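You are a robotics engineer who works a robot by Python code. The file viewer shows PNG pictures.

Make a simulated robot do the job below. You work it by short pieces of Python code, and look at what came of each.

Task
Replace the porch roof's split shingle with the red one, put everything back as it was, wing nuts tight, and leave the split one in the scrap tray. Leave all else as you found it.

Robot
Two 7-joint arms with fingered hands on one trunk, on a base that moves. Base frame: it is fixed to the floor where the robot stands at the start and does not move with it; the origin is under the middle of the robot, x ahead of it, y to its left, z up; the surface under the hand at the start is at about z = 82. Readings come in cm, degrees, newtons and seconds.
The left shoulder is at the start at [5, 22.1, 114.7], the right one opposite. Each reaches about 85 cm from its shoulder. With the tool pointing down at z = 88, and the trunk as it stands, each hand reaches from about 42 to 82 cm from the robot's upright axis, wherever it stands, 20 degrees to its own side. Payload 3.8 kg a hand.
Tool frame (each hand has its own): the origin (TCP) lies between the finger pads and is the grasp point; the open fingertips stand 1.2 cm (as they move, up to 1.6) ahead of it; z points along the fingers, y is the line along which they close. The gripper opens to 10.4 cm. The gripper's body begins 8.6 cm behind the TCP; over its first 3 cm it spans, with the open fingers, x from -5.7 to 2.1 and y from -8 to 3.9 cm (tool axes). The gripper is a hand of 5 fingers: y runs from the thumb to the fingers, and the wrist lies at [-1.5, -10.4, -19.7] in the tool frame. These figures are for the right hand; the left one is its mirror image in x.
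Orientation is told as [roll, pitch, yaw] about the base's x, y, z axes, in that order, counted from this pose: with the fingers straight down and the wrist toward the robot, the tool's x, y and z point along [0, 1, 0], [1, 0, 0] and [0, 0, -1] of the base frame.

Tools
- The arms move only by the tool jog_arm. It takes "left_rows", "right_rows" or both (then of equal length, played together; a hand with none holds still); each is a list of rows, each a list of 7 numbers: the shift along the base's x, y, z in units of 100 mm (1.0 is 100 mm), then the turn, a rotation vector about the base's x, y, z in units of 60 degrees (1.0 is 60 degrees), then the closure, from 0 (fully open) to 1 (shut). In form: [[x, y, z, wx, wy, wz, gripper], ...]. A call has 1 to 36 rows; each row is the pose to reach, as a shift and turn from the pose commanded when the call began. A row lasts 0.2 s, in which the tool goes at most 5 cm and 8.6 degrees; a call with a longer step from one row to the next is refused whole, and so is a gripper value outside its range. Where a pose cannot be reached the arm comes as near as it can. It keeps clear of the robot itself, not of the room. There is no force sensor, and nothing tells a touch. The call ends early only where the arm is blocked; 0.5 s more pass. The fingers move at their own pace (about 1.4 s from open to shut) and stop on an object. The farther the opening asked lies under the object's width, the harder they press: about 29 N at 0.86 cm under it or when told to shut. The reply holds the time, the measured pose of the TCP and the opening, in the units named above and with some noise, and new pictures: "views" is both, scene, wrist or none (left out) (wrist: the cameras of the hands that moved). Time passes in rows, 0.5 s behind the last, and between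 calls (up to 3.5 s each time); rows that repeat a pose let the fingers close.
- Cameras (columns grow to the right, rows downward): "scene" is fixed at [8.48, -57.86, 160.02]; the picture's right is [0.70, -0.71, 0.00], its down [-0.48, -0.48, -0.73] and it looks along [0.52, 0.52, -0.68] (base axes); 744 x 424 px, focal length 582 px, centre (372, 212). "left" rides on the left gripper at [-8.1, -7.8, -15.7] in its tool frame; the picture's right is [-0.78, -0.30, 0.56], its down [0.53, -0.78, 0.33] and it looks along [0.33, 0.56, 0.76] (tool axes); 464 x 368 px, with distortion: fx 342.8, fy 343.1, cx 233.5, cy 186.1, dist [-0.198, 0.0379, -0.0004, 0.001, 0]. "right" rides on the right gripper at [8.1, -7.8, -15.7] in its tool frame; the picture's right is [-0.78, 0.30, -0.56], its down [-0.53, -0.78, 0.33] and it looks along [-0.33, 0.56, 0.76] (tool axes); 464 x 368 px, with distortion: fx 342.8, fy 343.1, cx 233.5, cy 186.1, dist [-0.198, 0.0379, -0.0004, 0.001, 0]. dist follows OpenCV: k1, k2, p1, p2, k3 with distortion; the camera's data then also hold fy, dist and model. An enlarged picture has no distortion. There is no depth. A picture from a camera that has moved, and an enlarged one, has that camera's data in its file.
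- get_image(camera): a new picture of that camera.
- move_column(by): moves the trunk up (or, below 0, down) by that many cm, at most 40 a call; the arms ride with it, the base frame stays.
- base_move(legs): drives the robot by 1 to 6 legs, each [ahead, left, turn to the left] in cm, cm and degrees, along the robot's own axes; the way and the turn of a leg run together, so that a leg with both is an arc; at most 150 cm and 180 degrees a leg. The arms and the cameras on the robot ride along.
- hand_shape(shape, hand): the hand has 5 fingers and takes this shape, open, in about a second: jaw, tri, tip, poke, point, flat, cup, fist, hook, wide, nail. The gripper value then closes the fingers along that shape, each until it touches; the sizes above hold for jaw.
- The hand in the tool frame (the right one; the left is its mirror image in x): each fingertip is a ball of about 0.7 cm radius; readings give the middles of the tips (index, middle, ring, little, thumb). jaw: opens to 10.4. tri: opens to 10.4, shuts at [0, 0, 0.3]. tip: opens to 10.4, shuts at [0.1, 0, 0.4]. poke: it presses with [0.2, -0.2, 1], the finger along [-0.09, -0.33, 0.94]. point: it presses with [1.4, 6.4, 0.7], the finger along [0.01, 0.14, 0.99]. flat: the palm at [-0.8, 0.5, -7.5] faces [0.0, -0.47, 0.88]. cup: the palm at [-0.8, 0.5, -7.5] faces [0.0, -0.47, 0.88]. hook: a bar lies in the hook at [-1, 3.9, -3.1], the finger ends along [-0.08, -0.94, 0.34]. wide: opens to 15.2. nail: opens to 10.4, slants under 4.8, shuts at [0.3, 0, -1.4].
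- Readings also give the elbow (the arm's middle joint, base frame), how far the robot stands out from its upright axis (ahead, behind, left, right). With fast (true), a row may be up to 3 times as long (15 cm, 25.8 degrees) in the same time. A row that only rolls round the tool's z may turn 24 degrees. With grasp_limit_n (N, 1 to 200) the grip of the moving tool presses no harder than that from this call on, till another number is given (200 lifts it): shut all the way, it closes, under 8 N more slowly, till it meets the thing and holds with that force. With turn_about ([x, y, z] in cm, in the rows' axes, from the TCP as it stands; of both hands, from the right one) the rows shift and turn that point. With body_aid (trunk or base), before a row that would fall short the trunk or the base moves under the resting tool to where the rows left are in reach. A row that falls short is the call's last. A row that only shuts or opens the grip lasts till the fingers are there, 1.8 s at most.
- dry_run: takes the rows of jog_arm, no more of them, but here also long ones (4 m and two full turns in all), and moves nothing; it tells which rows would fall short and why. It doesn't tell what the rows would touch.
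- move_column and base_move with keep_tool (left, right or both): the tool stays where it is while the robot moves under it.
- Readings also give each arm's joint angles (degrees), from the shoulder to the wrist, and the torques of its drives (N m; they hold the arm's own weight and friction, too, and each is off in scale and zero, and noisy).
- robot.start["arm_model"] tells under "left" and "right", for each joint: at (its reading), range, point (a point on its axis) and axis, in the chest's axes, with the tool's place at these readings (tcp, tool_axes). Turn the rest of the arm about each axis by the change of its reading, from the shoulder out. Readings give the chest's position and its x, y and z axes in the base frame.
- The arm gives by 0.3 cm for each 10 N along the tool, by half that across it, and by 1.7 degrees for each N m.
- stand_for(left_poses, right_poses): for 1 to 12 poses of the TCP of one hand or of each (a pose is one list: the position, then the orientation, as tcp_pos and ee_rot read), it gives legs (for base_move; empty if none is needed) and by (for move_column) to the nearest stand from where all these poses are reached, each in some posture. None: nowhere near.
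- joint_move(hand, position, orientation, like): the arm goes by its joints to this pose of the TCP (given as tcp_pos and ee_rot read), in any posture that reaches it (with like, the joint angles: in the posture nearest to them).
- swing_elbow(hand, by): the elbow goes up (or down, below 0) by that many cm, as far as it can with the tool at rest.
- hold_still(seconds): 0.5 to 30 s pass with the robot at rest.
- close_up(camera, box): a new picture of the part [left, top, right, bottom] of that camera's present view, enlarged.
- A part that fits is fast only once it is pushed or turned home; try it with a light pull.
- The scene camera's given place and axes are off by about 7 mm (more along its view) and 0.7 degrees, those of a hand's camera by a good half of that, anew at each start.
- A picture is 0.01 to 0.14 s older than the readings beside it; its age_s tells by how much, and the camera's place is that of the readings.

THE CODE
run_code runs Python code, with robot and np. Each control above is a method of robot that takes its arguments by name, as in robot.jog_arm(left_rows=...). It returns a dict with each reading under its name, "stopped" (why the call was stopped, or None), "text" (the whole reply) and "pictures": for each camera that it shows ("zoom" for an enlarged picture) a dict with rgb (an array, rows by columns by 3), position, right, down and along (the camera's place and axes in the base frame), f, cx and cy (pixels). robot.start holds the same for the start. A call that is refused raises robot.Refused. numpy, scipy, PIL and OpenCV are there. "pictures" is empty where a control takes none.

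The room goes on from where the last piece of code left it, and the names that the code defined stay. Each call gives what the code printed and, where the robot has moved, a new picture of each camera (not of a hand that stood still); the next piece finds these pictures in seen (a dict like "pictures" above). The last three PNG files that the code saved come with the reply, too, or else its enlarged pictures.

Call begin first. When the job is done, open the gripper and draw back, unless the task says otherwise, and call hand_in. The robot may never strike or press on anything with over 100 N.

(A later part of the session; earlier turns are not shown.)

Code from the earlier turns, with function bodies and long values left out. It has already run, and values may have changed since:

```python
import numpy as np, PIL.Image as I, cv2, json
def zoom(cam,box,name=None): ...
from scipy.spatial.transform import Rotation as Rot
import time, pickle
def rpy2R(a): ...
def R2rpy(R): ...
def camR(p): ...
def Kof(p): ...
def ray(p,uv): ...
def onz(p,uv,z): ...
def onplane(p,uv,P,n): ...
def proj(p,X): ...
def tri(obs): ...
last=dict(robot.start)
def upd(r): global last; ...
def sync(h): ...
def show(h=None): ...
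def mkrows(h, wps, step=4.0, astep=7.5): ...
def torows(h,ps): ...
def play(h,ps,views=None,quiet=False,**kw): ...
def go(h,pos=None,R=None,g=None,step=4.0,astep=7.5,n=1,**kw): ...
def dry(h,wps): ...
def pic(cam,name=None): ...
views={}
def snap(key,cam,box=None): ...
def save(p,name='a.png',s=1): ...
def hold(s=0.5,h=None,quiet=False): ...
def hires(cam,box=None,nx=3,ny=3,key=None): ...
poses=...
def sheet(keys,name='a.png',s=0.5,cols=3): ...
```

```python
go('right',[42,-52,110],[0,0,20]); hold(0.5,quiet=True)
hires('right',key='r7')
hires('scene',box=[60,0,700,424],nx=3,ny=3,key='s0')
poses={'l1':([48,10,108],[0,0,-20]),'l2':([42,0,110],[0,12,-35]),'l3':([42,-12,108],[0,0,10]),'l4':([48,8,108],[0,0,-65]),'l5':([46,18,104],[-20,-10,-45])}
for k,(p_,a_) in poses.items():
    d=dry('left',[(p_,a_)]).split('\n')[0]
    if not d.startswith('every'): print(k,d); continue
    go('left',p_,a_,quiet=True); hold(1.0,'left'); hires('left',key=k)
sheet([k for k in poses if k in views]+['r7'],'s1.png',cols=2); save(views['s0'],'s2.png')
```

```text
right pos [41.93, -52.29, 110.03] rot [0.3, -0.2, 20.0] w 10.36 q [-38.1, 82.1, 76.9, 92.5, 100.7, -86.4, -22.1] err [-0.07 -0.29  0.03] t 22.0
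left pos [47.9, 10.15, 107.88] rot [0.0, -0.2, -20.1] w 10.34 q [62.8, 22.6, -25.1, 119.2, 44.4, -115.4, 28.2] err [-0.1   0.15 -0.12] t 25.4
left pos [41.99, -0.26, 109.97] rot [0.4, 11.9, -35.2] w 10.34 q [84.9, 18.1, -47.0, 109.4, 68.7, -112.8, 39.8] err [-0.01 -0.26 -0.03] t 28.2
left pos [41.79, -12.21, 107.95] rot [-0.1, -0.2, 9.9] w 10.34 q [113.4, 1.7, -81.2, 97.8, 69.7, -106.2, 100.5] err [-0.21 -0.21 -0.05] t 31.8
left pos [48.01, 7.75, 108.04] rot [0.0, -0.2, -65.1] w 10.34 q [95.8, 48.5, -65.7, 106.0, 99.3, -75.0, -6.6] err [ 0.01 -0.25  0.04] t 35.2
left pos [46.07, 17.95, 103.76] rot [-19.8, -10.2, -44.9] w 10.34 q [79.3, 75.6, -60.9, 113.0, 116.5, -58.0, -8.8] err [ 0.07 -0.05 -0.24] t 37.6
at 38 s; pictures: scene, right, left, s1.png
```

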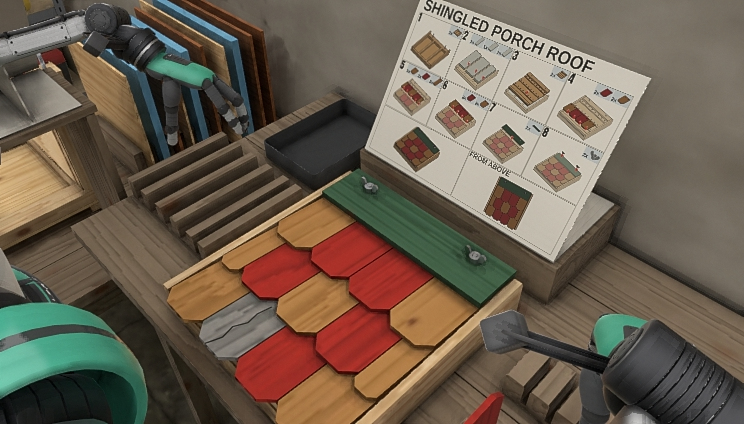

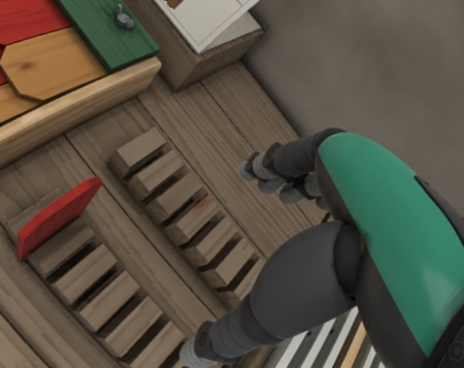

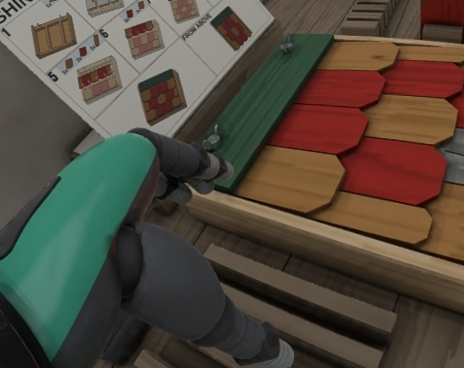

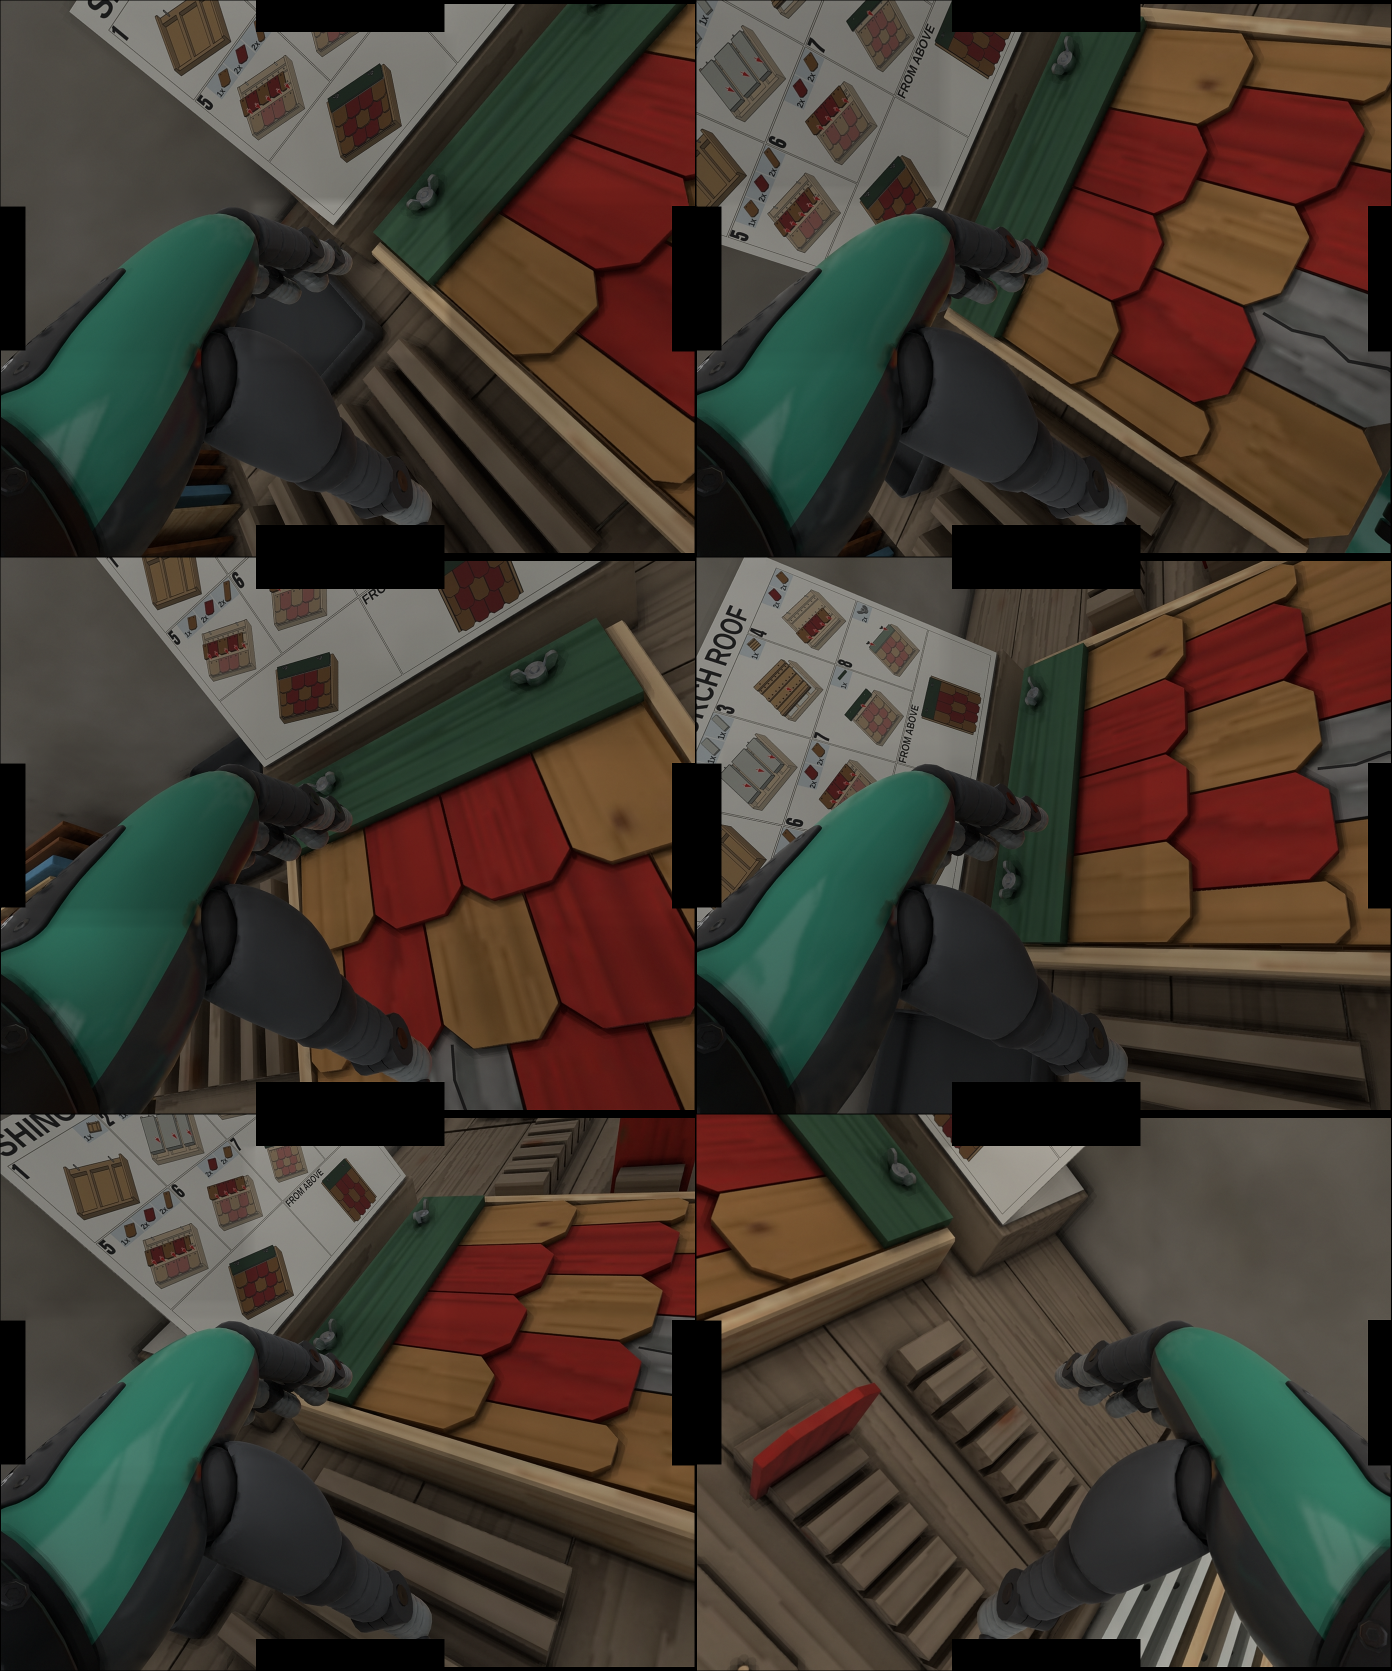

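```python
def rect(p,O,U,V,w,h,res):
    # image of plane O+u*U+v*V, res px/cm
    O,U,V=[np.array(a,float) for a in (O,U,V)]
    K,d=Kof(p); R=camR(p); C=np.array(p['position'])
    Hm=K@R.T@np.c_[U/res,V/res,O-C]
    return cv2.warpPerspective(p['rgb'],Hm,(int(w*res),int(h*res)),flags=cv2.INTER_CUBIC|cv2.WARP_INVERSE_MAP),Hm
def handmask(p):
    # polygon of the own hand, in normalised coords from the right camera's mosaic
    poly=np.array([[700,500],[800,435],[960,395],[1070,430],[1392,690],[1392,1114],[1090,1114],[1010,900],[850,985],[720,1060],[545,1080],[545,980],[620,890],[725,850],[770,730],[870,650],[800,625],[740,590]],float)
    r1=views['r1']; n=(poly-[r1['cx'],r1['cy']])/r1['f']
    m=np.full(p['rgb'].shape[:2],255,np.uint8)
    if p['cam']=='left': n[:,0]*=-1
    if p['cam']!='scene': cv2.fillPoly(m,[(n*p['f']+[p['cx'],p['cy']]).astype(np.int32)],0)
    m[p['rgb'].max(2)==0]=0
    return cv2.erode(m,np.ones((21,21),np.uint8))
s0=views['s0']; print(s0['rgb'].shape, s0['f'])
r1=views['r1']; r5=views['r5']
A=tri([(r1,(756,313)),(r5,(819,334))]);B=tri([(r1,(1327,347)),(r5,(1327,347))]); print(A)
# rough sheet plane from SIFT
sift=cv2.SIFT_create(4000,contrastThreshold=0.02)
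def gray(a): return cv2.cvtColor(a,cv2.COLOR_RGB2GRAY)
k1,d1=sift.detectAndCompute(gray(r1['rgb']),handmask(r1));k2,d2=sift.detectAndCompute(gray(r5['rgb']),handmask(r5))
mm=[a for a,b in cv2.BFMatcher().knnMatch(d1,d2,k=2) if a.distance<0.7*b.distance]
X=[tri([(r1,k1[m.queryIdx].pt),(r5,k2[m.trainIdx].pt)]) for m in mm]
X=np.array([x for x,e in X if e[0]<0.4 and 70<x[0]<90 and 89<x[2]<125]); print(len(mm),len(X))
for it in range(4):
    c=X.mean(0); n=np.linalg.svd(X-c)[2][2]; e=(X-c)@n; X=X[abs(e)<2.5*e.std()]
print(c,n,e.std(),X.min(0),X.max(0))
sheet_c,sheet_n=c,n*np.sign(n[2])
for nm,a,b in [('T4 tail',(511,627),(482,563)),('M3 tail',(142,461),(167,381)),('T2 tail',(325,318),(375,313)),('ridge',(421,106),(511,198))]: print(nm,tri([(r1,a),(r5,b)]))
```

```text
(1246, 2014, 3) 1711.5
(array([ 72.43, -13.77,  92.3 ]), [0.1, 0.1])
395 286
[ 79.81 -20.21 105.17] [-0.86  0.03  0.5 ] 0.05555262888604293 [ 73.35 -33.71  93.37] [ 85.57   1.18 115.42]
T4 tail (array([ 46.93, -23.4 ,  89.03]), [0.03, 0.03])
M3 tail (array([36.71, -9.73, 89.34]), [0.14, 0.14])
T2 tail (array([47.32, -5.52, 89.29]), [0.16, 0.16])
ridge (array([59.6 ,  5.51, 89.7 ]), [0.17, 0.17])
at 38 s; pictures: none, as the robot has not moved
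```

```python
from scipy.optimize import least_squares
from scipy.sparse import lil_matrix
keys=['r1','r2','r3','r4','r5','r6','r7','l1','l2','l3','l4','l5','s0']
def planeframe(c,n):
    U=np.cross([0,0,1.],n); U/=np.linalg.norm(U); V=np.cross(U,n); return U,V
U,V=planeframe(sheet_c,sheet_n)
planes=[(sheet_c-U*28-V*20,U,V,56,44,20),(np.array([72,9,89.3]),np.array([0,-1,0.]),np.array([-1,0,0.]),44,50,20)]
tracks=[]
for (O,U_,V_,w,h,res) in planes:
    R_={};
    for k in keys:
        p=views[k]; im,Hm=rect(p,O,U_,V_,w,h,res)
        m=cv2.warpPerspective(handmask(p),Hm,im.shape[1::-1],flags=cv2.INTER_NEAREST|cv2.WARP_INVERSE_MAP)
        g=gray(im).astype(np.float32); g=np.log(g+10); 
        R_[k]=(g,m,Hm)
    seen_pts=[]
    for ref in keys:
        g,m,Hm=R_[ref]
        pts=cv2.goodFeaturesToTrack(cv2.GaussianBlur(g,(0,0),1.5),120,0.04,22,mask=cv2.erode(m,np.ones((35,35),np.uint8)),blockSize=9)
        if pts is None: continue
        for x,y in pts[:,0].astype(int):
            if any(abs(x-a)<16 and abs(y-b)<16 for a,b in seen_pts): continue
            hw=14; sr=22
            if min(x,y)<hw+sr+1 or x>=g.shape[1]-hw-sr-1 or y>=g.shape[0]-hw-sr-1: continue
            T=g[y-hw:y+hw+1,x-hw:x+hw+1]; tr=[]
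            for k in keys:
                g2,m2,H2=R_[k]
                if k==ref: xx,yy=x,y
                else:
                    cc=cv2.matchTemplate(g2[y-hw-sr:y+hw+sr+1,x-hw-sr:x+hw+sr+1],T,cv2.TM_CCOEFF_NORMED)
                    j,i=np.unravel_index(cc.argmax(),cc.shape)
                    if cc[j,i]<0.93 or min(i,j)<1 or max(i,j)>2*sr-1: continue
                    c2=cc.copy(); c2[max(0,j-5):j+6,max(0,i-5):i+6]=0
                    if c2.max()>cc[j,i]-0.05: continue
                    dx=0.5*(cc[j,i-1]-cc[j,i+1])/(cc[j,i-1]-2*cc[j,i]+cc[j,i+1]); dy=0.5*(cc[j-1,i]-cc[j+1,i])/(cc[j-1,i]-2*cc[j,i]+cc[j+1,i])
                    xx,yy=x+i-sr+dx,y+j-sr+dy
                    if m2[int(yy)-hw:int(yy)+hw,int(xx)-hw:int(xx)+hw].min()==0: continue
                q=H2@[xx,yy,1]; tr.append((k,q[:2]/q[2]))
            if len(tr)>=4: tracks.append(tr); seen_pts.append((x,y))
    print(len(tracks))
from collections import Counter
print(Counter(k for t in tracks for k,_ in t))
```

```text
138
194
Counter({'r1': 123, 'r5': 117, 'l5': 117, 's0': 115, 'l2': 111, 'r2': 105, 'r4': 96, 'l4': 88, 'r3': 84, 'l3': 84, 'r6': 56, 'l1': 43, 'r7': 4})
at 38 s; pictures: none, as the robot has not moved
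```

```python
cams=['right','left','scene']
def applycal(p,c,extra=None):
    R=camR(p); C=np.array(p['position'],float)
    C=C+R@c[:3]; R=R@Rot.from_rotvec(np.radians(c[3:])).as_matrix()
    if extra is not None:
        C=C+extra[:3]; R=Rot.from_rotvec(np.radians(extra[3:])).as_matrix()@R
    return C,R
def BA(tracks,keys,sp=0.04,sa=0.06):
    X0=np.array([tri([(views[k],uv) for k,uv in t])[0] for t in tracks])
    ob=[(i,keys.index(k),uv) for i,t in enumerate(tracks) for k,uv in t]
    pi=np.array([o[0] for o in ob]); ci=np.array([o[1] for o in ob]); uv=np.array([o[2] for o in ob])
    F=np.array([[views[k]['f'],views[k]['cx'],views[k]['cy']] for k in keys]); nk=len(keys)
    def res(x):
        cal=x[:18].reshape(3,6); ex=x[18:18+6*nk].reshape(nk,6); X=x[18+6*nk:].reshape(-1,3)
        CR=[applycal(views[k],cal[cams.index(views[k]['cam'])],ex[j]) for j,k in enumerate(keys)]
        C=np.array([a for a,b in CR]); R=np.array([b for a,b in CR])
        c=np.einsum('ni,nij->nj',X[pi]-C[ci],R[ci]); e=(c[:,:2]/c[:,2:]*F[ci,:1]+F[ci,1:]-uv)/0.7
        e=e/np.sqrt(1+(e**2).sum(1,keepdims=True)/4)**0.8
        return np.r_[e.ravel(),(cal/np.array([[.4]*3+[.4]*3]*2+[[1]*3+[.8]*3])).ravel(),(ex/np.array([sp]*3+[sa]*3)).ravel()]
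    x0=np.r_[np.zeros(18+6*nk),X0.ravel()]
    J=lil_matrix((2*len(ob)+18+6*nk,len(x0)),dtype=int)
    for n,(i,j,_) in enumerate(ob):
        c=cams.index(views[keys[j]]['cam'])
        J[2*n:2*n+2,6*c:6*c+6]=1; J[2*n:2*n+2,18+6*j:24+6*j]=1; J[2*n:2*n+2,18+6*nk+3*i:21+6*nk+3*i]=1
    for n in range(18+6*nk): J[2*len(ob)+n,n]=1
    from scipy.optimize._numdiff import approx_derivative, group_columns
    from scipy.sparse.linalg import spsolve
    import scipy.sparse as sps
    J=J.tocsr(); gr=group_columns(J); x=x0; lam=1e-6
    for it in range(40):
        r=res(x); Jm=approx_derivative(res,x,method='2-point',abs_step=1e-5,sparsity=(J,gr)); H=(Jm.T@Jm).tocsc()
        while True:
            dx=spsolve(H+lam*sps.diags(H.diagonal()),-Jm.T@r)
            if (res(x+dx)**2).sum()<(r**2).sum() or lam>1e3: break
            lam*=10
        x=x+dx; lam=max(lam/10,1e-9)
        if abs(dx[:18]).max()<1e-4: break
    r=res(x); e=np.linalg.norm(r[:2*len(ob)].reshape(-1,2),axis=1)*0.7
    print(it,'median px',np.median(e),'p90',np.percentile(e,90))
    return x[:18].reshape(3,6),x[18:18+6*nk].reshape(nk,6),x[18+6*nk:].reshape(-1,3)
t=time.time(); cal,ex,XX=BA(tracks,keys); print(time.time()-t); print(cal); print(ex)
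```

```text
7 median px 0.138719815770329 p90 0.5828584996200573
0.940173864364624
[[-0.09 -0.11 -0.02  0.06 -0.06  0.11]
 [-0.08 -0.18  0.01 -0.09 -0.12 -0.25]
 [-0.27  0.07  1.12 -0.22 -0.01  0.84]]
[[-0.02  0.04  0.05  0.02 -0.02  0.04]
 [-0.    0.03 -0.12  0.05  0.08 -0.07]
 [ 0.07 -0.07 -0.01 -0.03 -0.06 -0.  ]
 [ 0.    0.04 -0.    0.02  0.02 -0.04]
 [-0.12 -0.09  0.01 -0.04  0.03  0.07]
 [ 0.02  0.02  0.04 -0.03 -0.01  0.05]
 [ 0.01 -0.01 -0.01 -0.02 -0.01 -0.01]
 [-0.02 -0.03  0.01 -0.02  0.   -0.04]
 [ 0.06 -0.06  0.02 -0.04  0.04  0.06]
 [-0.01 -0.01 -0.02  0.    0.04  0.02]
 [ 0.06 -0.03 -0.01 -0.03 -0.06  0.04]
 [-0.04  0.07 -0.01  0.09 -0.05  0.01]
 [-0.    0.02  0.01 -0.02  0.03 -0.01]]
at 38 s; pictures: none, as the robot has not moved
```

```python
CAL={c:cal[i].copy() for i,c in enumerate(cams)}
def fix(p,cam=None,extra=None):
    if p.get('fixed'): return p
    p=dict(p); cam=cam or p['cam']; C,R=applycal(p,CAL[cam],extra)
    p['raw']={k:p[k] for k in ('position','right','down','along')}
    p.update(position=C,right=R[:,0],down=R[:,1],along=R[:,2],fixed=True,cam=cam); return p
rawviews=dict(views)
for j,k in enumerate(keys): views[k]=fix(views[k],extra=ex[j])
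_hires=hires
def hires(cam,box=None,nx=3,ny=3,key=None):
    p=fix(_hires(cam,box,nx,ny))
    if key: views[key]=p
    return p
def zz(cam,box,key=None):
    p=dict(zoom(cam,[float(b) for b in box])); p['cam']=cam; p=fix(p)
    if cam!='scene': p['tcp']=np.array(last[cam+'_tcp_pos']); p['R']=rpy2R(last[cam+'_ee_rot'])
    if key: views[key]=p
    return p
def live(cam):
    p=dict(pic(cam)); p['cam']=cam; return fix(p)
def zat(cam,X,size=80,key=None):
    # zoom round a 3D point; size in px of the plain picture
    p=live(cam); u,v=proj(p,X)[0]; H,W=p['rgb'].shape[:2]; w=size; h=size*H/W
    u=np.clip(u,w/2,W-w/2); v=np.clip(v,h/2,H-h/2)
    return zz(cam,[u-w/2,v-h/2,u+w/2,v+h/2],key)
rf=XX[138:]; rf=rf[(rf[:,0]<70)&(rf[:,2]>87)]
print(rf[np.argsort(rf[:,0])])
def top(p,z,x0,x1,y0,y1,res=25,grid=True,slope=0.0):
    # seen from above: +x up, +y left
    im,Hm=rect(p,[x1,y1,z+slope*(x1-(x0+x1)/2)],[0,-1,0],[-1,0,-slope],y1-y0,x1-x0,res)
    im=im.copy()
    if grid:
        st=1 if res>=50 else 2 if res>=20 else 5
        for x in range(int(np.ceil(x0)),int(x1)+1):
            if x%st==0: v=int(round((x1-x)*res)); cv2.line(im,(0,v),(10,v),(255,255,0),1); cv2.putText(im,str(x),(12,v+4),0,0.4,(255,255,0),1)
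        for y in range(int(np.ceil(y0)),int(y1)+1):
            if y%st==0: u=int(round((y1-y)*res)); cv2.line(im,(u,0),(u,10),(255,255,0),1); cv2.putText(im,str(y),(u-10,22),0,0.4,(255,255,0),1)
    return im
save(top(views['s0'],89.3,22,74,-36,10,25),'s1.png')
save(top(views['r1'],89.3,22,74,-36,10,25),'s2.png')
```

```text
[[ 30.69  -6.51  89.09]
 [ 32.72  -7.32  88.91]
 [ 36.   -20.67  88.68]
 [ 36.01 -20.76  88.68]
 [ 36.1  -26.42  89.27]
 [ 36.26 -11.77  88.67]
 [ 36.27 -11.82  88.68]
 [ 36.37 -18.38  89.32]
 [ 36.5  -14.1   89.28]
 [ 36.57  -2.74  88.67]
 [ 36.63  -9.39  89.36]
 [ 36.63  -2.77  88.67]
 [ 36.64  -8.99  89.36]
 [ 36.79   4.78  89.31]
 [ 36.98   2.92  89.35]
 [ 37.13 -24.64  89.07]
 [ 37.18  -7.49  88.62]
 [ 37.19  -7.44  88.64]
 [ 37.66   0.82  89.24]
 [ 37.79   1.59  89.25]
 [ 37.9  -25.17  89.25]
 [ 38.22 -16.32  89.23]
 [ 38.36 -16.29  89.23]
 [ 38.4   -7.29  89.24]
 [ 38.79   1.58  89.23]
 [ 46.36 -25.47  88.69]
 [ 46.44 -25.5   88.68]
 [ 46.5  -16.25  88.68]
 [ 46.59 -27.93  89.34]
 [ 46.69 -23.2   89.34]
 [ 46.81  -7.84  88.67]
 [ 46.82  -7.89  88.66]
 [ 46.88 -16.51  88.65]
 [ 46.9  -18.92  89.3 ]
 [ 47.02 -10.05  89.21]
 [ 47.07 -14.21  89.07]
 [ 47.08  -7.52  88.67]
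 [ 47.17   1.43  88.66]
 [ 47.21   1.36  88.65]
 [ 47.22  -5.22  89.32]
 [ 47.38  -0.88  89.31]
 [ 47.52   3.77  89.27]
 [ 48.51   5.27  88.93]
 [ 48.64 -21.09  89.24]
 [ 48.67 -32.33  88.72]
 [ 48.85 -12.11  89.24]
 [ 49.08  -3.16  89.22]
 [ 49.35   5.88  89.08]
 [ 58.42 -21.69  88.58]
 [ 58.52 -21.73  88.53]
 [ 58.84 -12.44  88.58]
 [ 58.88 -12.4   88.56]
 [ 58.97  -3.09  88.54]
 [ 59.05  -3.08  88.53]
 [ 59.09  -3.08  88.54]
 [ 59.27   5.27  88.55]]
at 38 s; pictures: s1.png, s2.png
```

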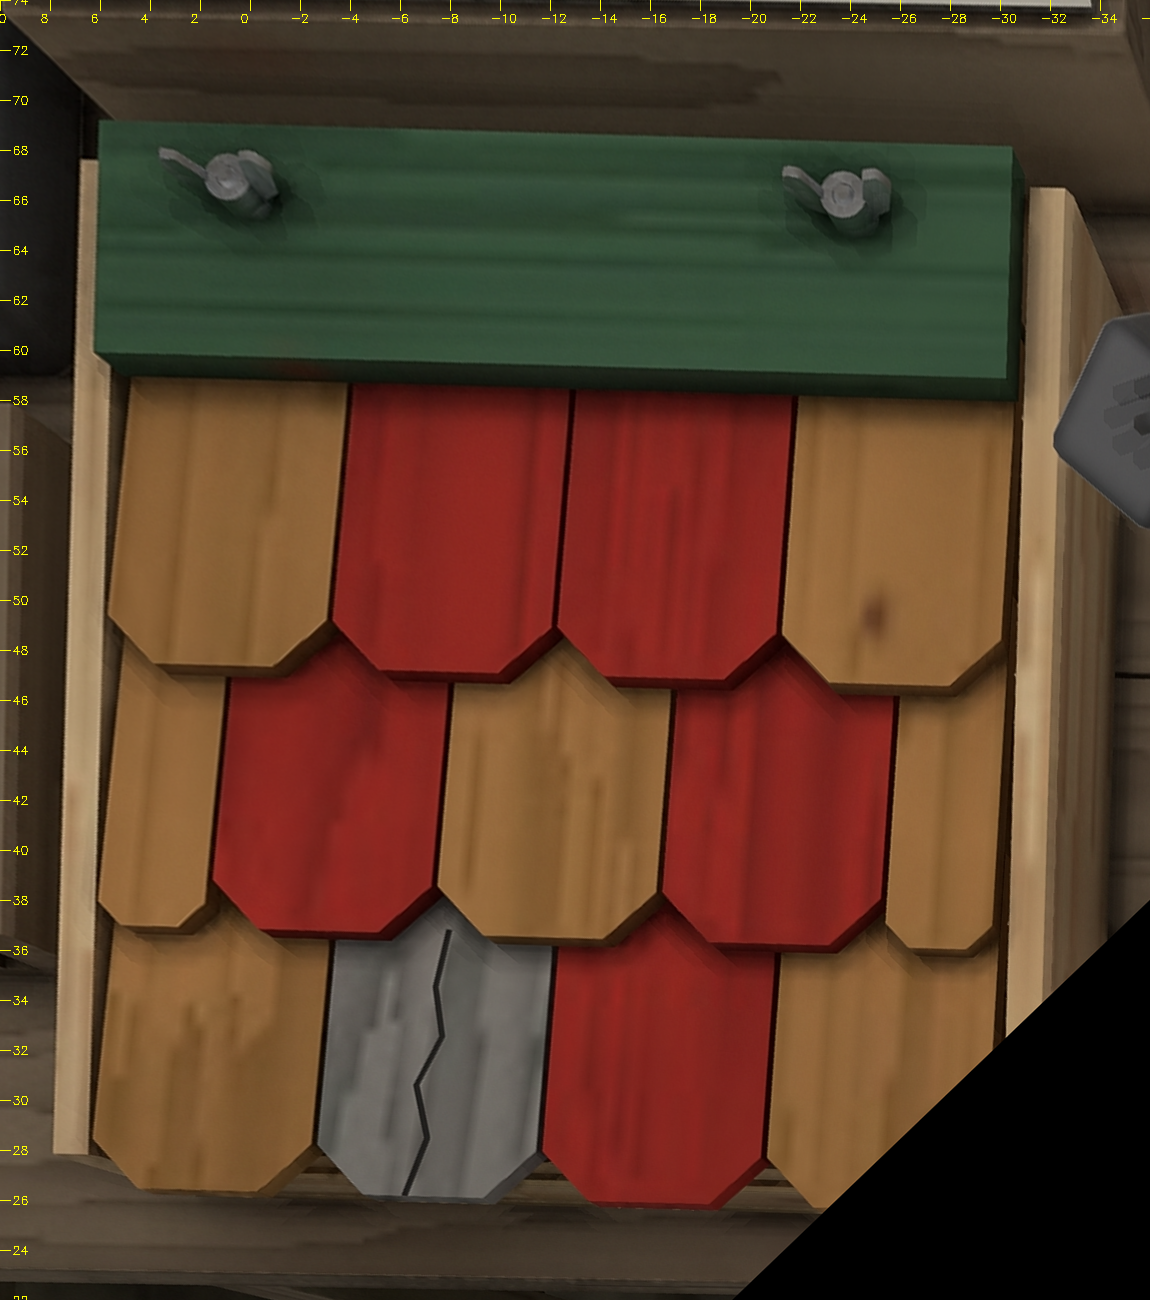

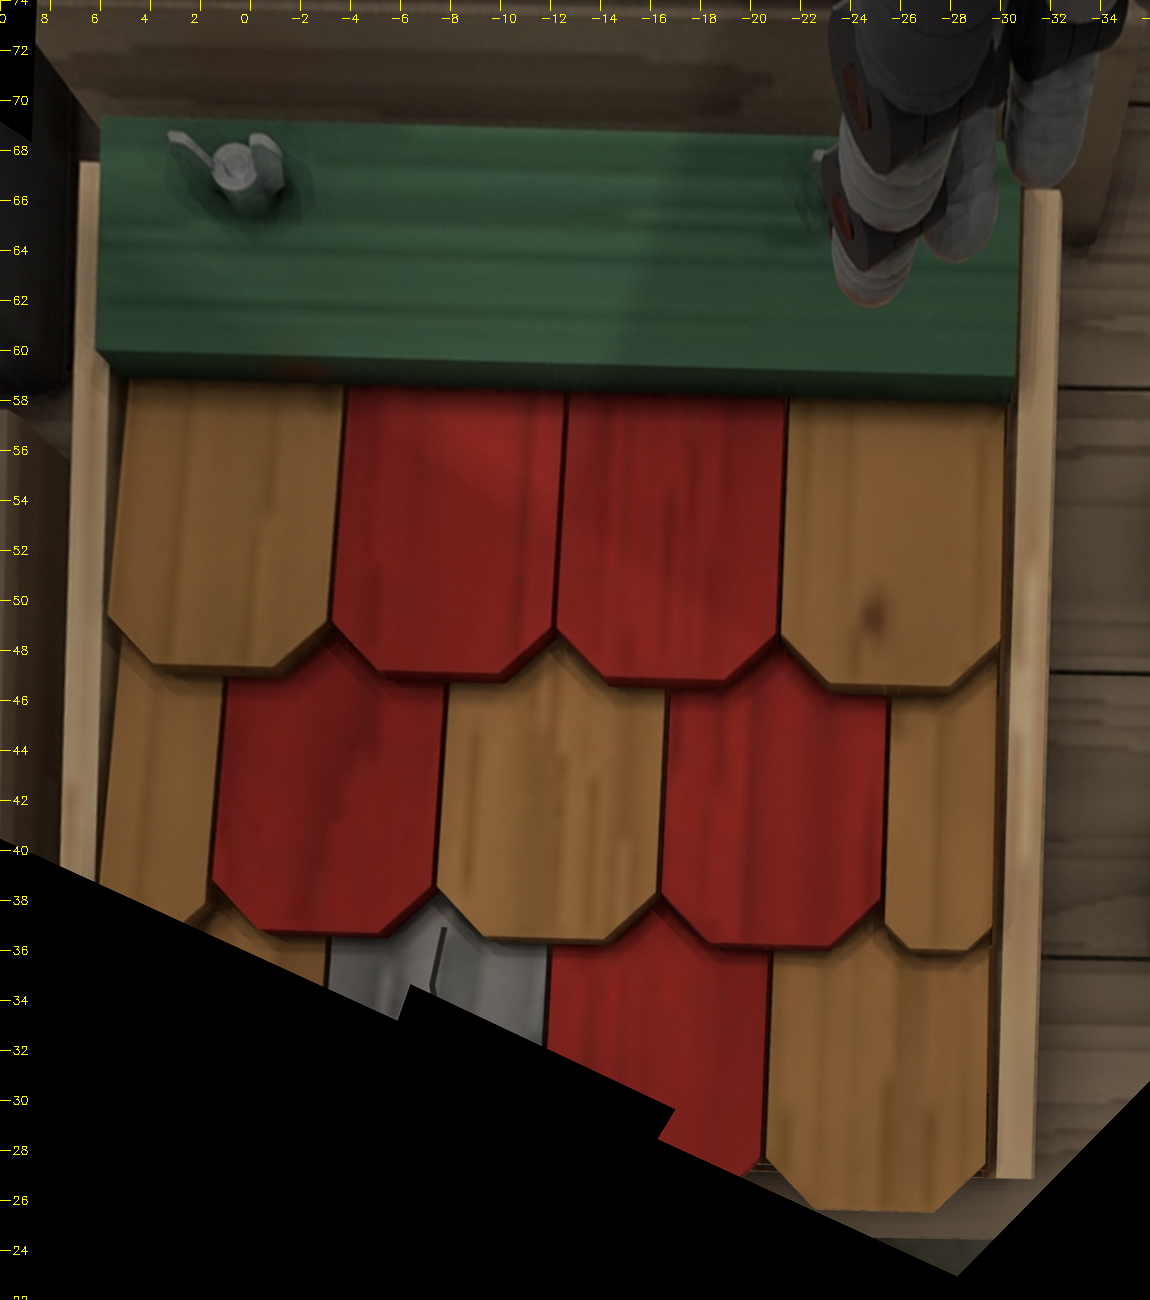

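```python
go('left',[48,22,108],[0,0,-10])
hires('left',key='l6')
for k,(p_,a_) in {'k1':([38,-52,108],[0,15,45]),'k2':([40,-38,108],[-15,15,10])}.items():
    d=dry('right',[(p_,a_)]).split('\n')[0]
    if not d.startswith('every'): print(k,d); continue
    go('right',p_,a_,quiet=True); hold(1.0,'right'); hires('right',key=k)
save(views['k1'],'k1.png');save(views['k2'],'k2.png');save(views['l6'],'l6.png')
```

```text
left pos [47.95, 21.98, 108.04] rot [0.1, -0.4, -10.1] w 10.34 q [96.7, 69.4, -64.8, 121.8, 77.3, -82.7, 41.5] err [-0.05 -0.02  0.04] t 39.8
right pos [37.94, -51.92, 108.01] rot [0.2, 14.9, 45.0] w 10.36 q [-38.4, 87.0, 73.4, 89.0, 104.3, -101.5, -43.6] err [-0.06  0.08  0.01] t 42.0
right pos [40.0, -38.1, 107.99] rot [-14.9, 14.9, 10.3] w 10.36 q [-36.0, 92.0, 70.5, 122.0, 85.2, -95.4, 14.8] err [ 0.   -0.1  -0.01] t 44.6
at 45 s; pictures: scene, right, left, k1.png, k2.png, l6.png
```

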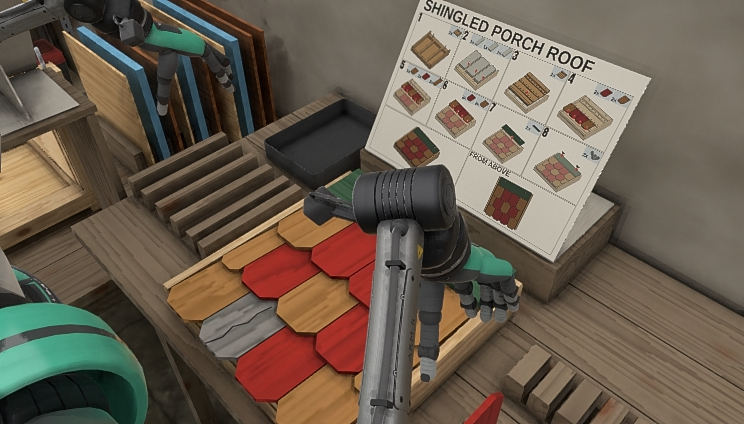

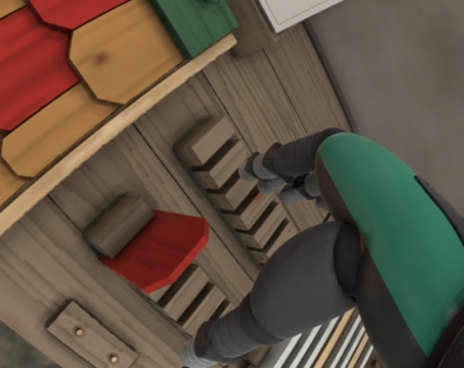

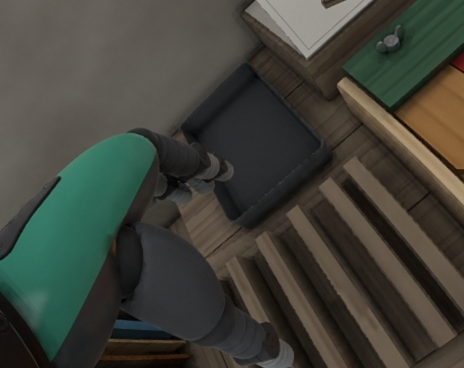

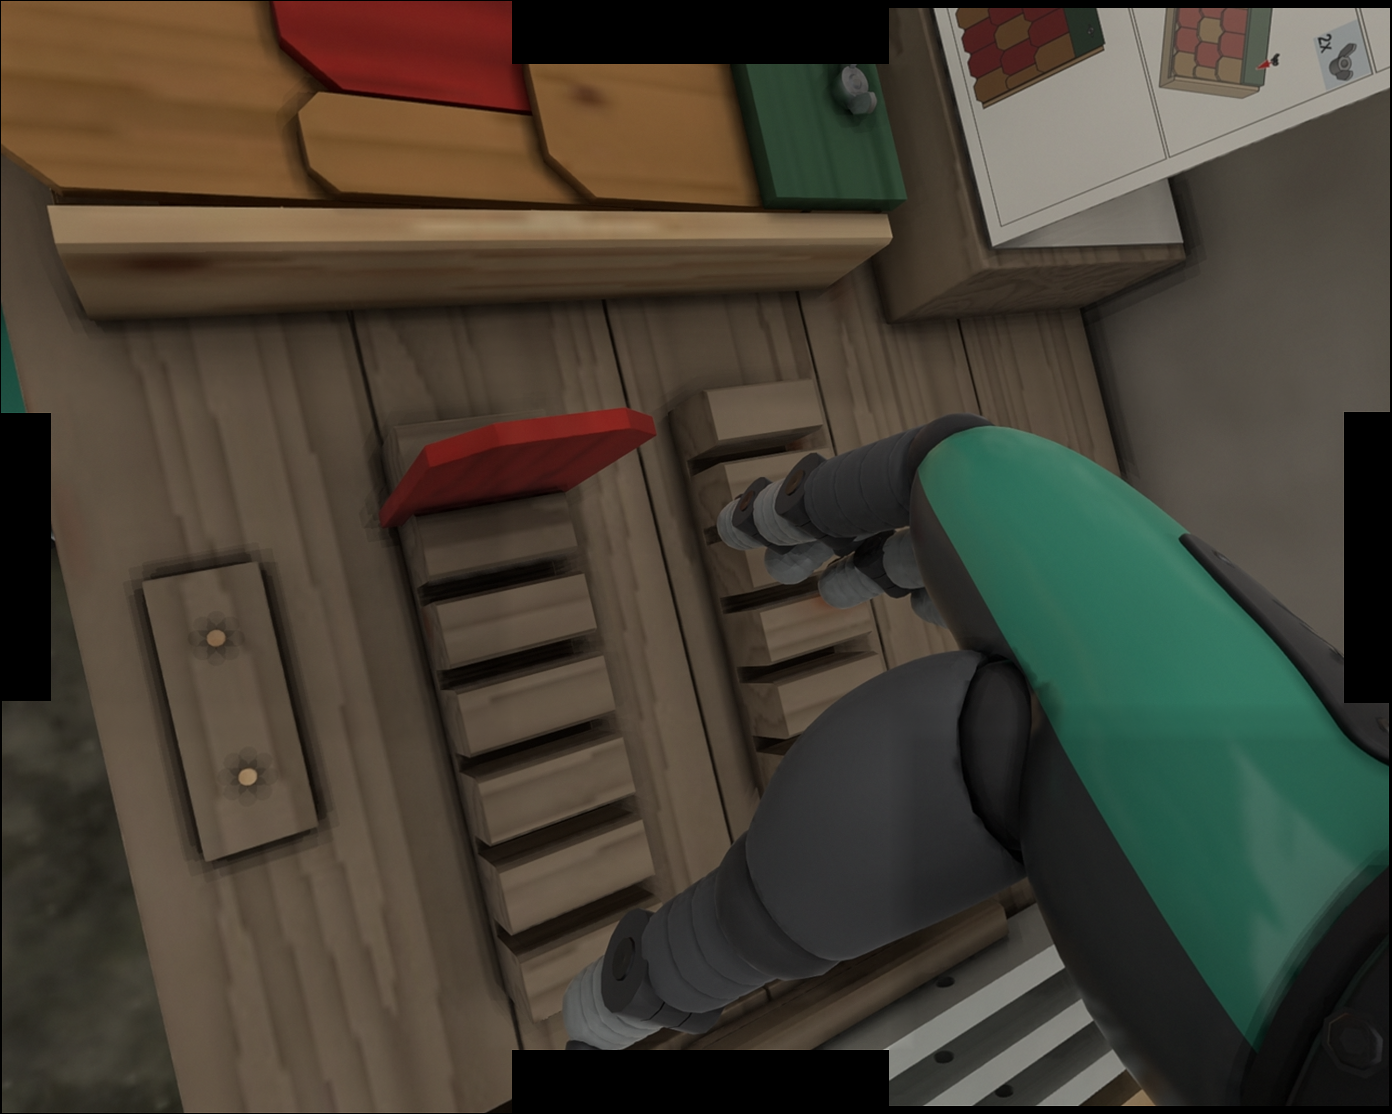

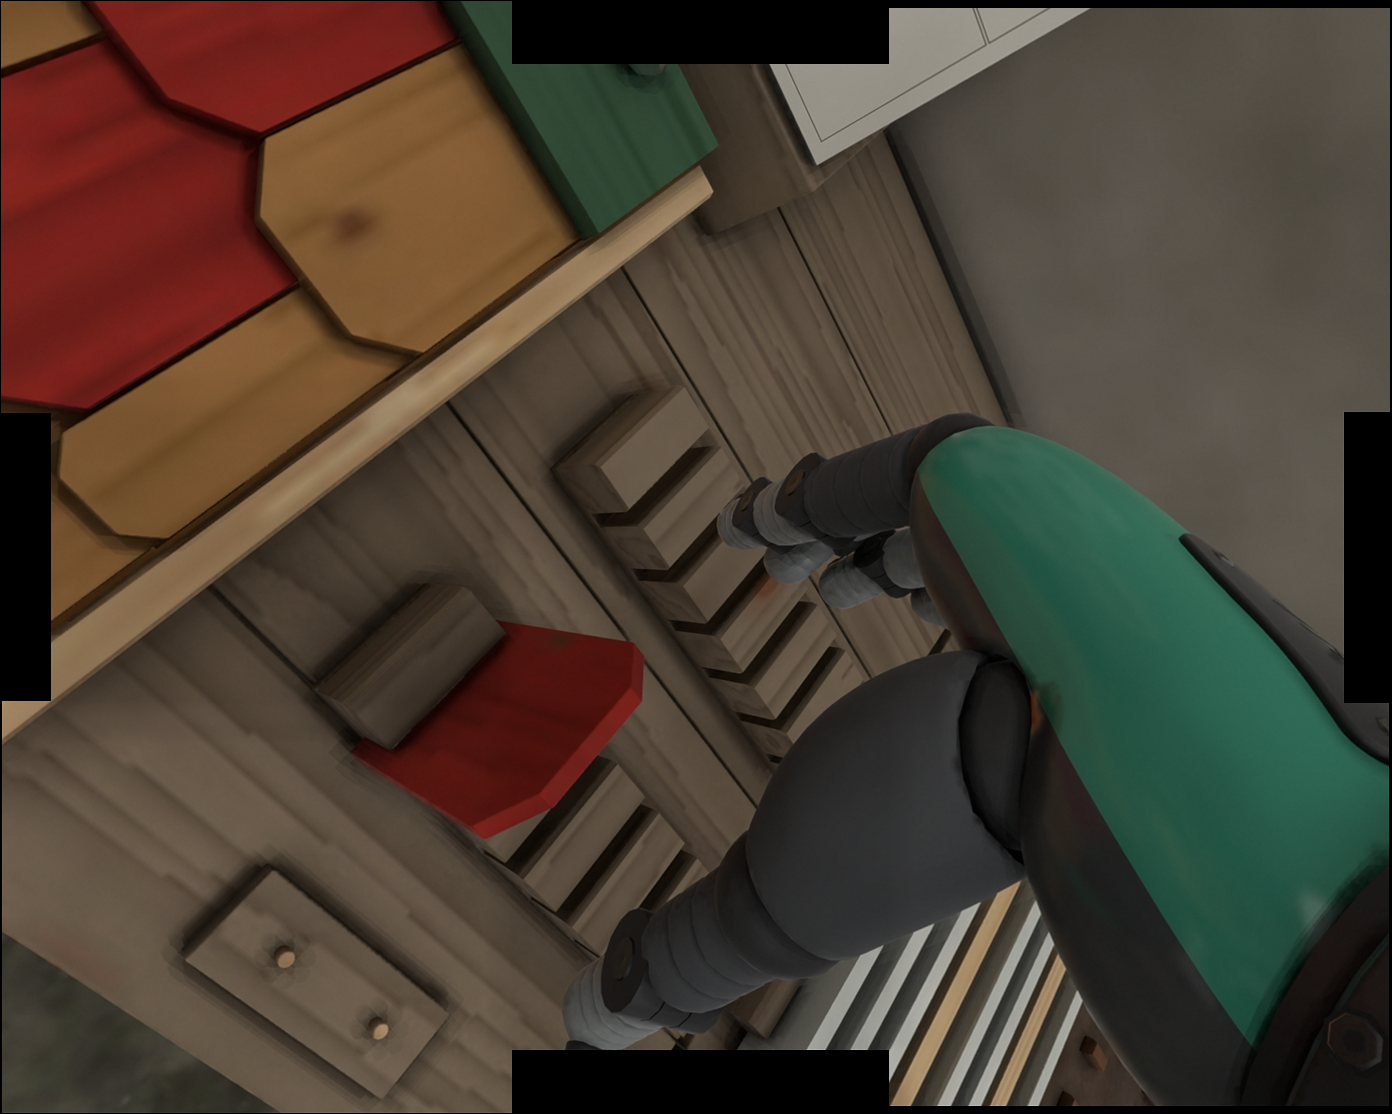

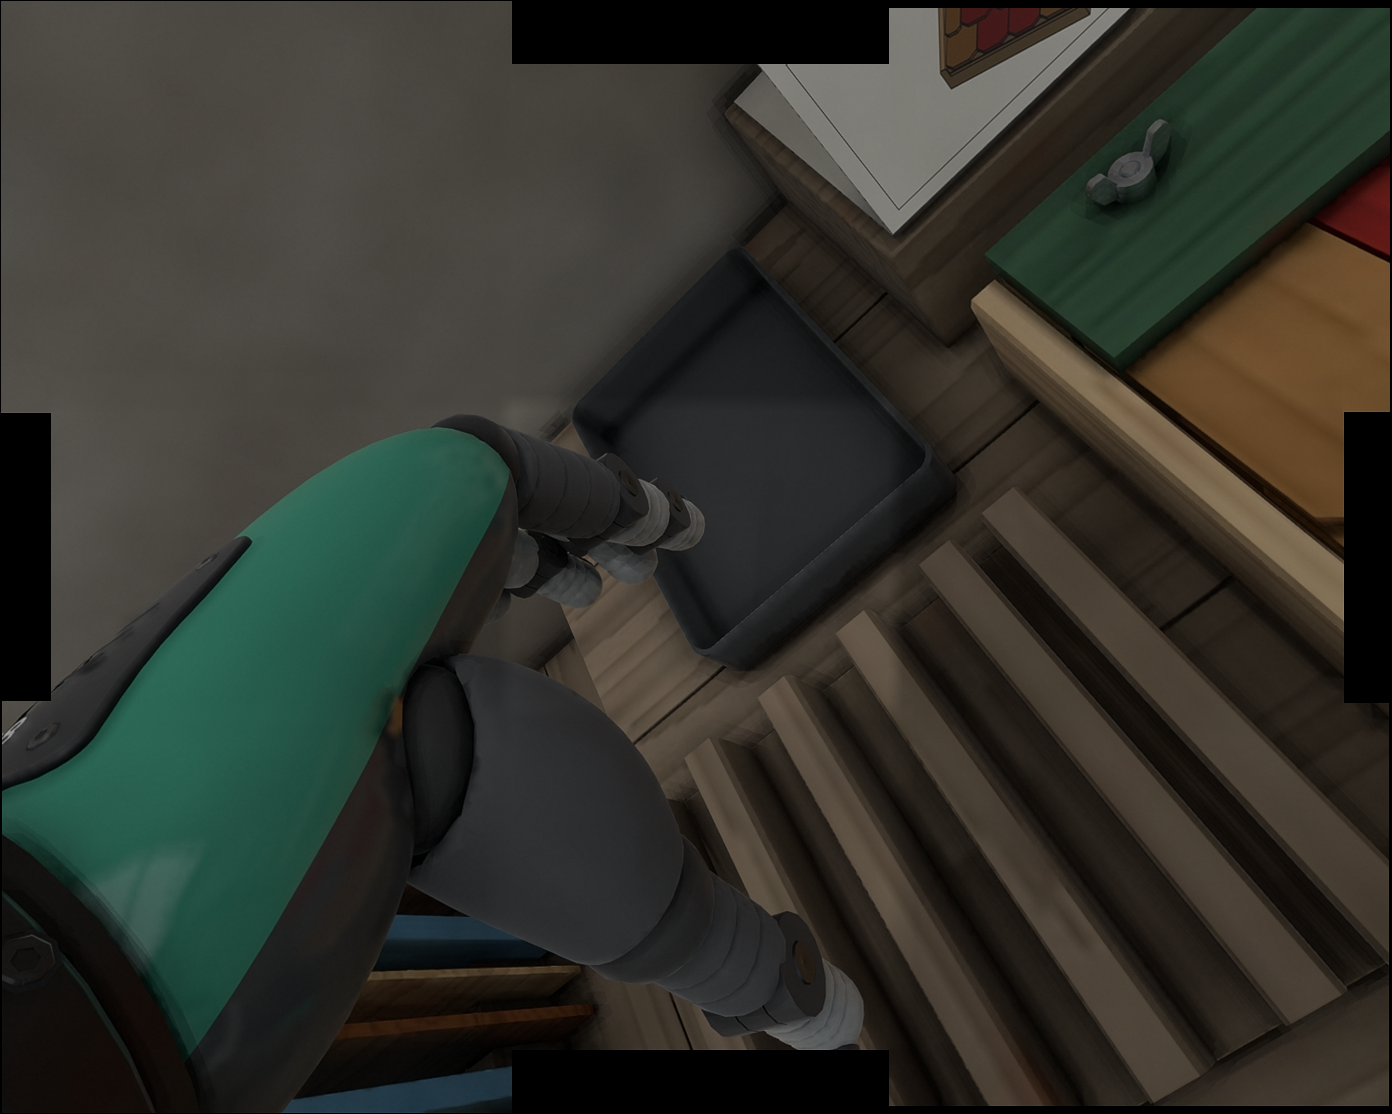

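```python
k1,k2,l6=views['k1'],views['k2'],views['l6']
for nm,a,b in [('pin1',(215,638),(285,959)),('pin2',(247,777),(379,1031)),('pb1',(143,580),(185,960)),('pb2',(259,561),(274,868)),('pb3',(206,861),(384,1097)),('pb4',(318,827),(447,1017)),
  ('red top near,+y',(495,425),(541,797)),('red top near,-y',(500,444),(553,806)),('red top far +y',(627,407),(630,686)),('red top far -y',(633,426),(642,698)),('red sh near +y',(425,447),(473,826)),('red sh near -y',(429,464),(485,838)),('red bottom near',(382,522),(353,750)),
  ('rack2 c1',(706,389),(598,462)),('rack2 c2',(812,379),(682,386)),('rack2 c3',(717,444),(629,511)),('rack2 c4',(823,425),(711,432)),('frame',(51,240),(51,240)),('frame2',(892,237),(713,191))]:
    print(nm,tri([(k1,a),(k2,b)]))
def brighten(im,g=0.65): return (255*(im/255.)**g).astype(np.uint8)
save(np.hstack([brighten(top(k1,85,22,70,-72,-30,18)),brighten(top(views['r7'],85,22,70,-72,-30,18))]),'t1.png')
save(np.hstack([brighten(top(l6,85,25,85,4,44,18)),brighten(top(views['s0'],85,25,85,4,44,18))]),'t2.png')
```

```text
pin1 (array([ 28.58, -46.28,  83.92]), [0.13, 0.13])
pin2 (array([ 28.47, -52.25,  83.93]), [0.12, 0.12])
pb1 (array([ 26.54, -43.24,  83.41]), [0.1, 0.1])
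pb2 (array([ 30.9 , -43.36,  83.16]), [0.13, 0.13])
pb3 (array([ 26.36, -55.14,  83.34]), [0.18, 0.18])
pb4 (array([ 30.52, -55.3 ,  83.2 ]), [0.06, 0.06])
red top near,+y (array([ 38.19, -42.27,  97.99]), [0.12, 0.12])
red top near,-y (array([ 38.25, -42.9 ,  97.9 ]), [0.15, 0.15])
red top far +y (array([ 43.07, -42.26,  97.86]), [0.1, 0.1])
red top far -y (array([ 43.12, -42.97,  97.85]), [0.11, 0.11])
red sh near +y (array([ 36.3 , -42.2 ,  95.92]), [0.15, 0.15])
red sh near -y (array([ 36.27, -42.81,  96.  ]), [0.15, 0.15])
red bottom near (array([ 36.47, -42.52,  82.2 ]), [0.13, 0.13])
rack2 c1 (array([ 53.3 , -39.34,  86.73]), [0.14, 0.14])
rack2 c2 (array([ 60.19, -39.61,  86.76]), [0.07, 0.07])
rack2 c3 (array([ 53.09, -42.33,  86.77]), [0.14, 0.14])
rack2 c4 (array([ 59.73, -42.4 ,  87.33]), [0.1, 0.1])
frame (array([ 32.96, -28.67,  97.78]), [8.43, 8.43])
frame2 (array([ 66.64, -32.57,  89.09]), [0.11, 0.11])
at 45 s; pictures: t1.png, t2.png
```

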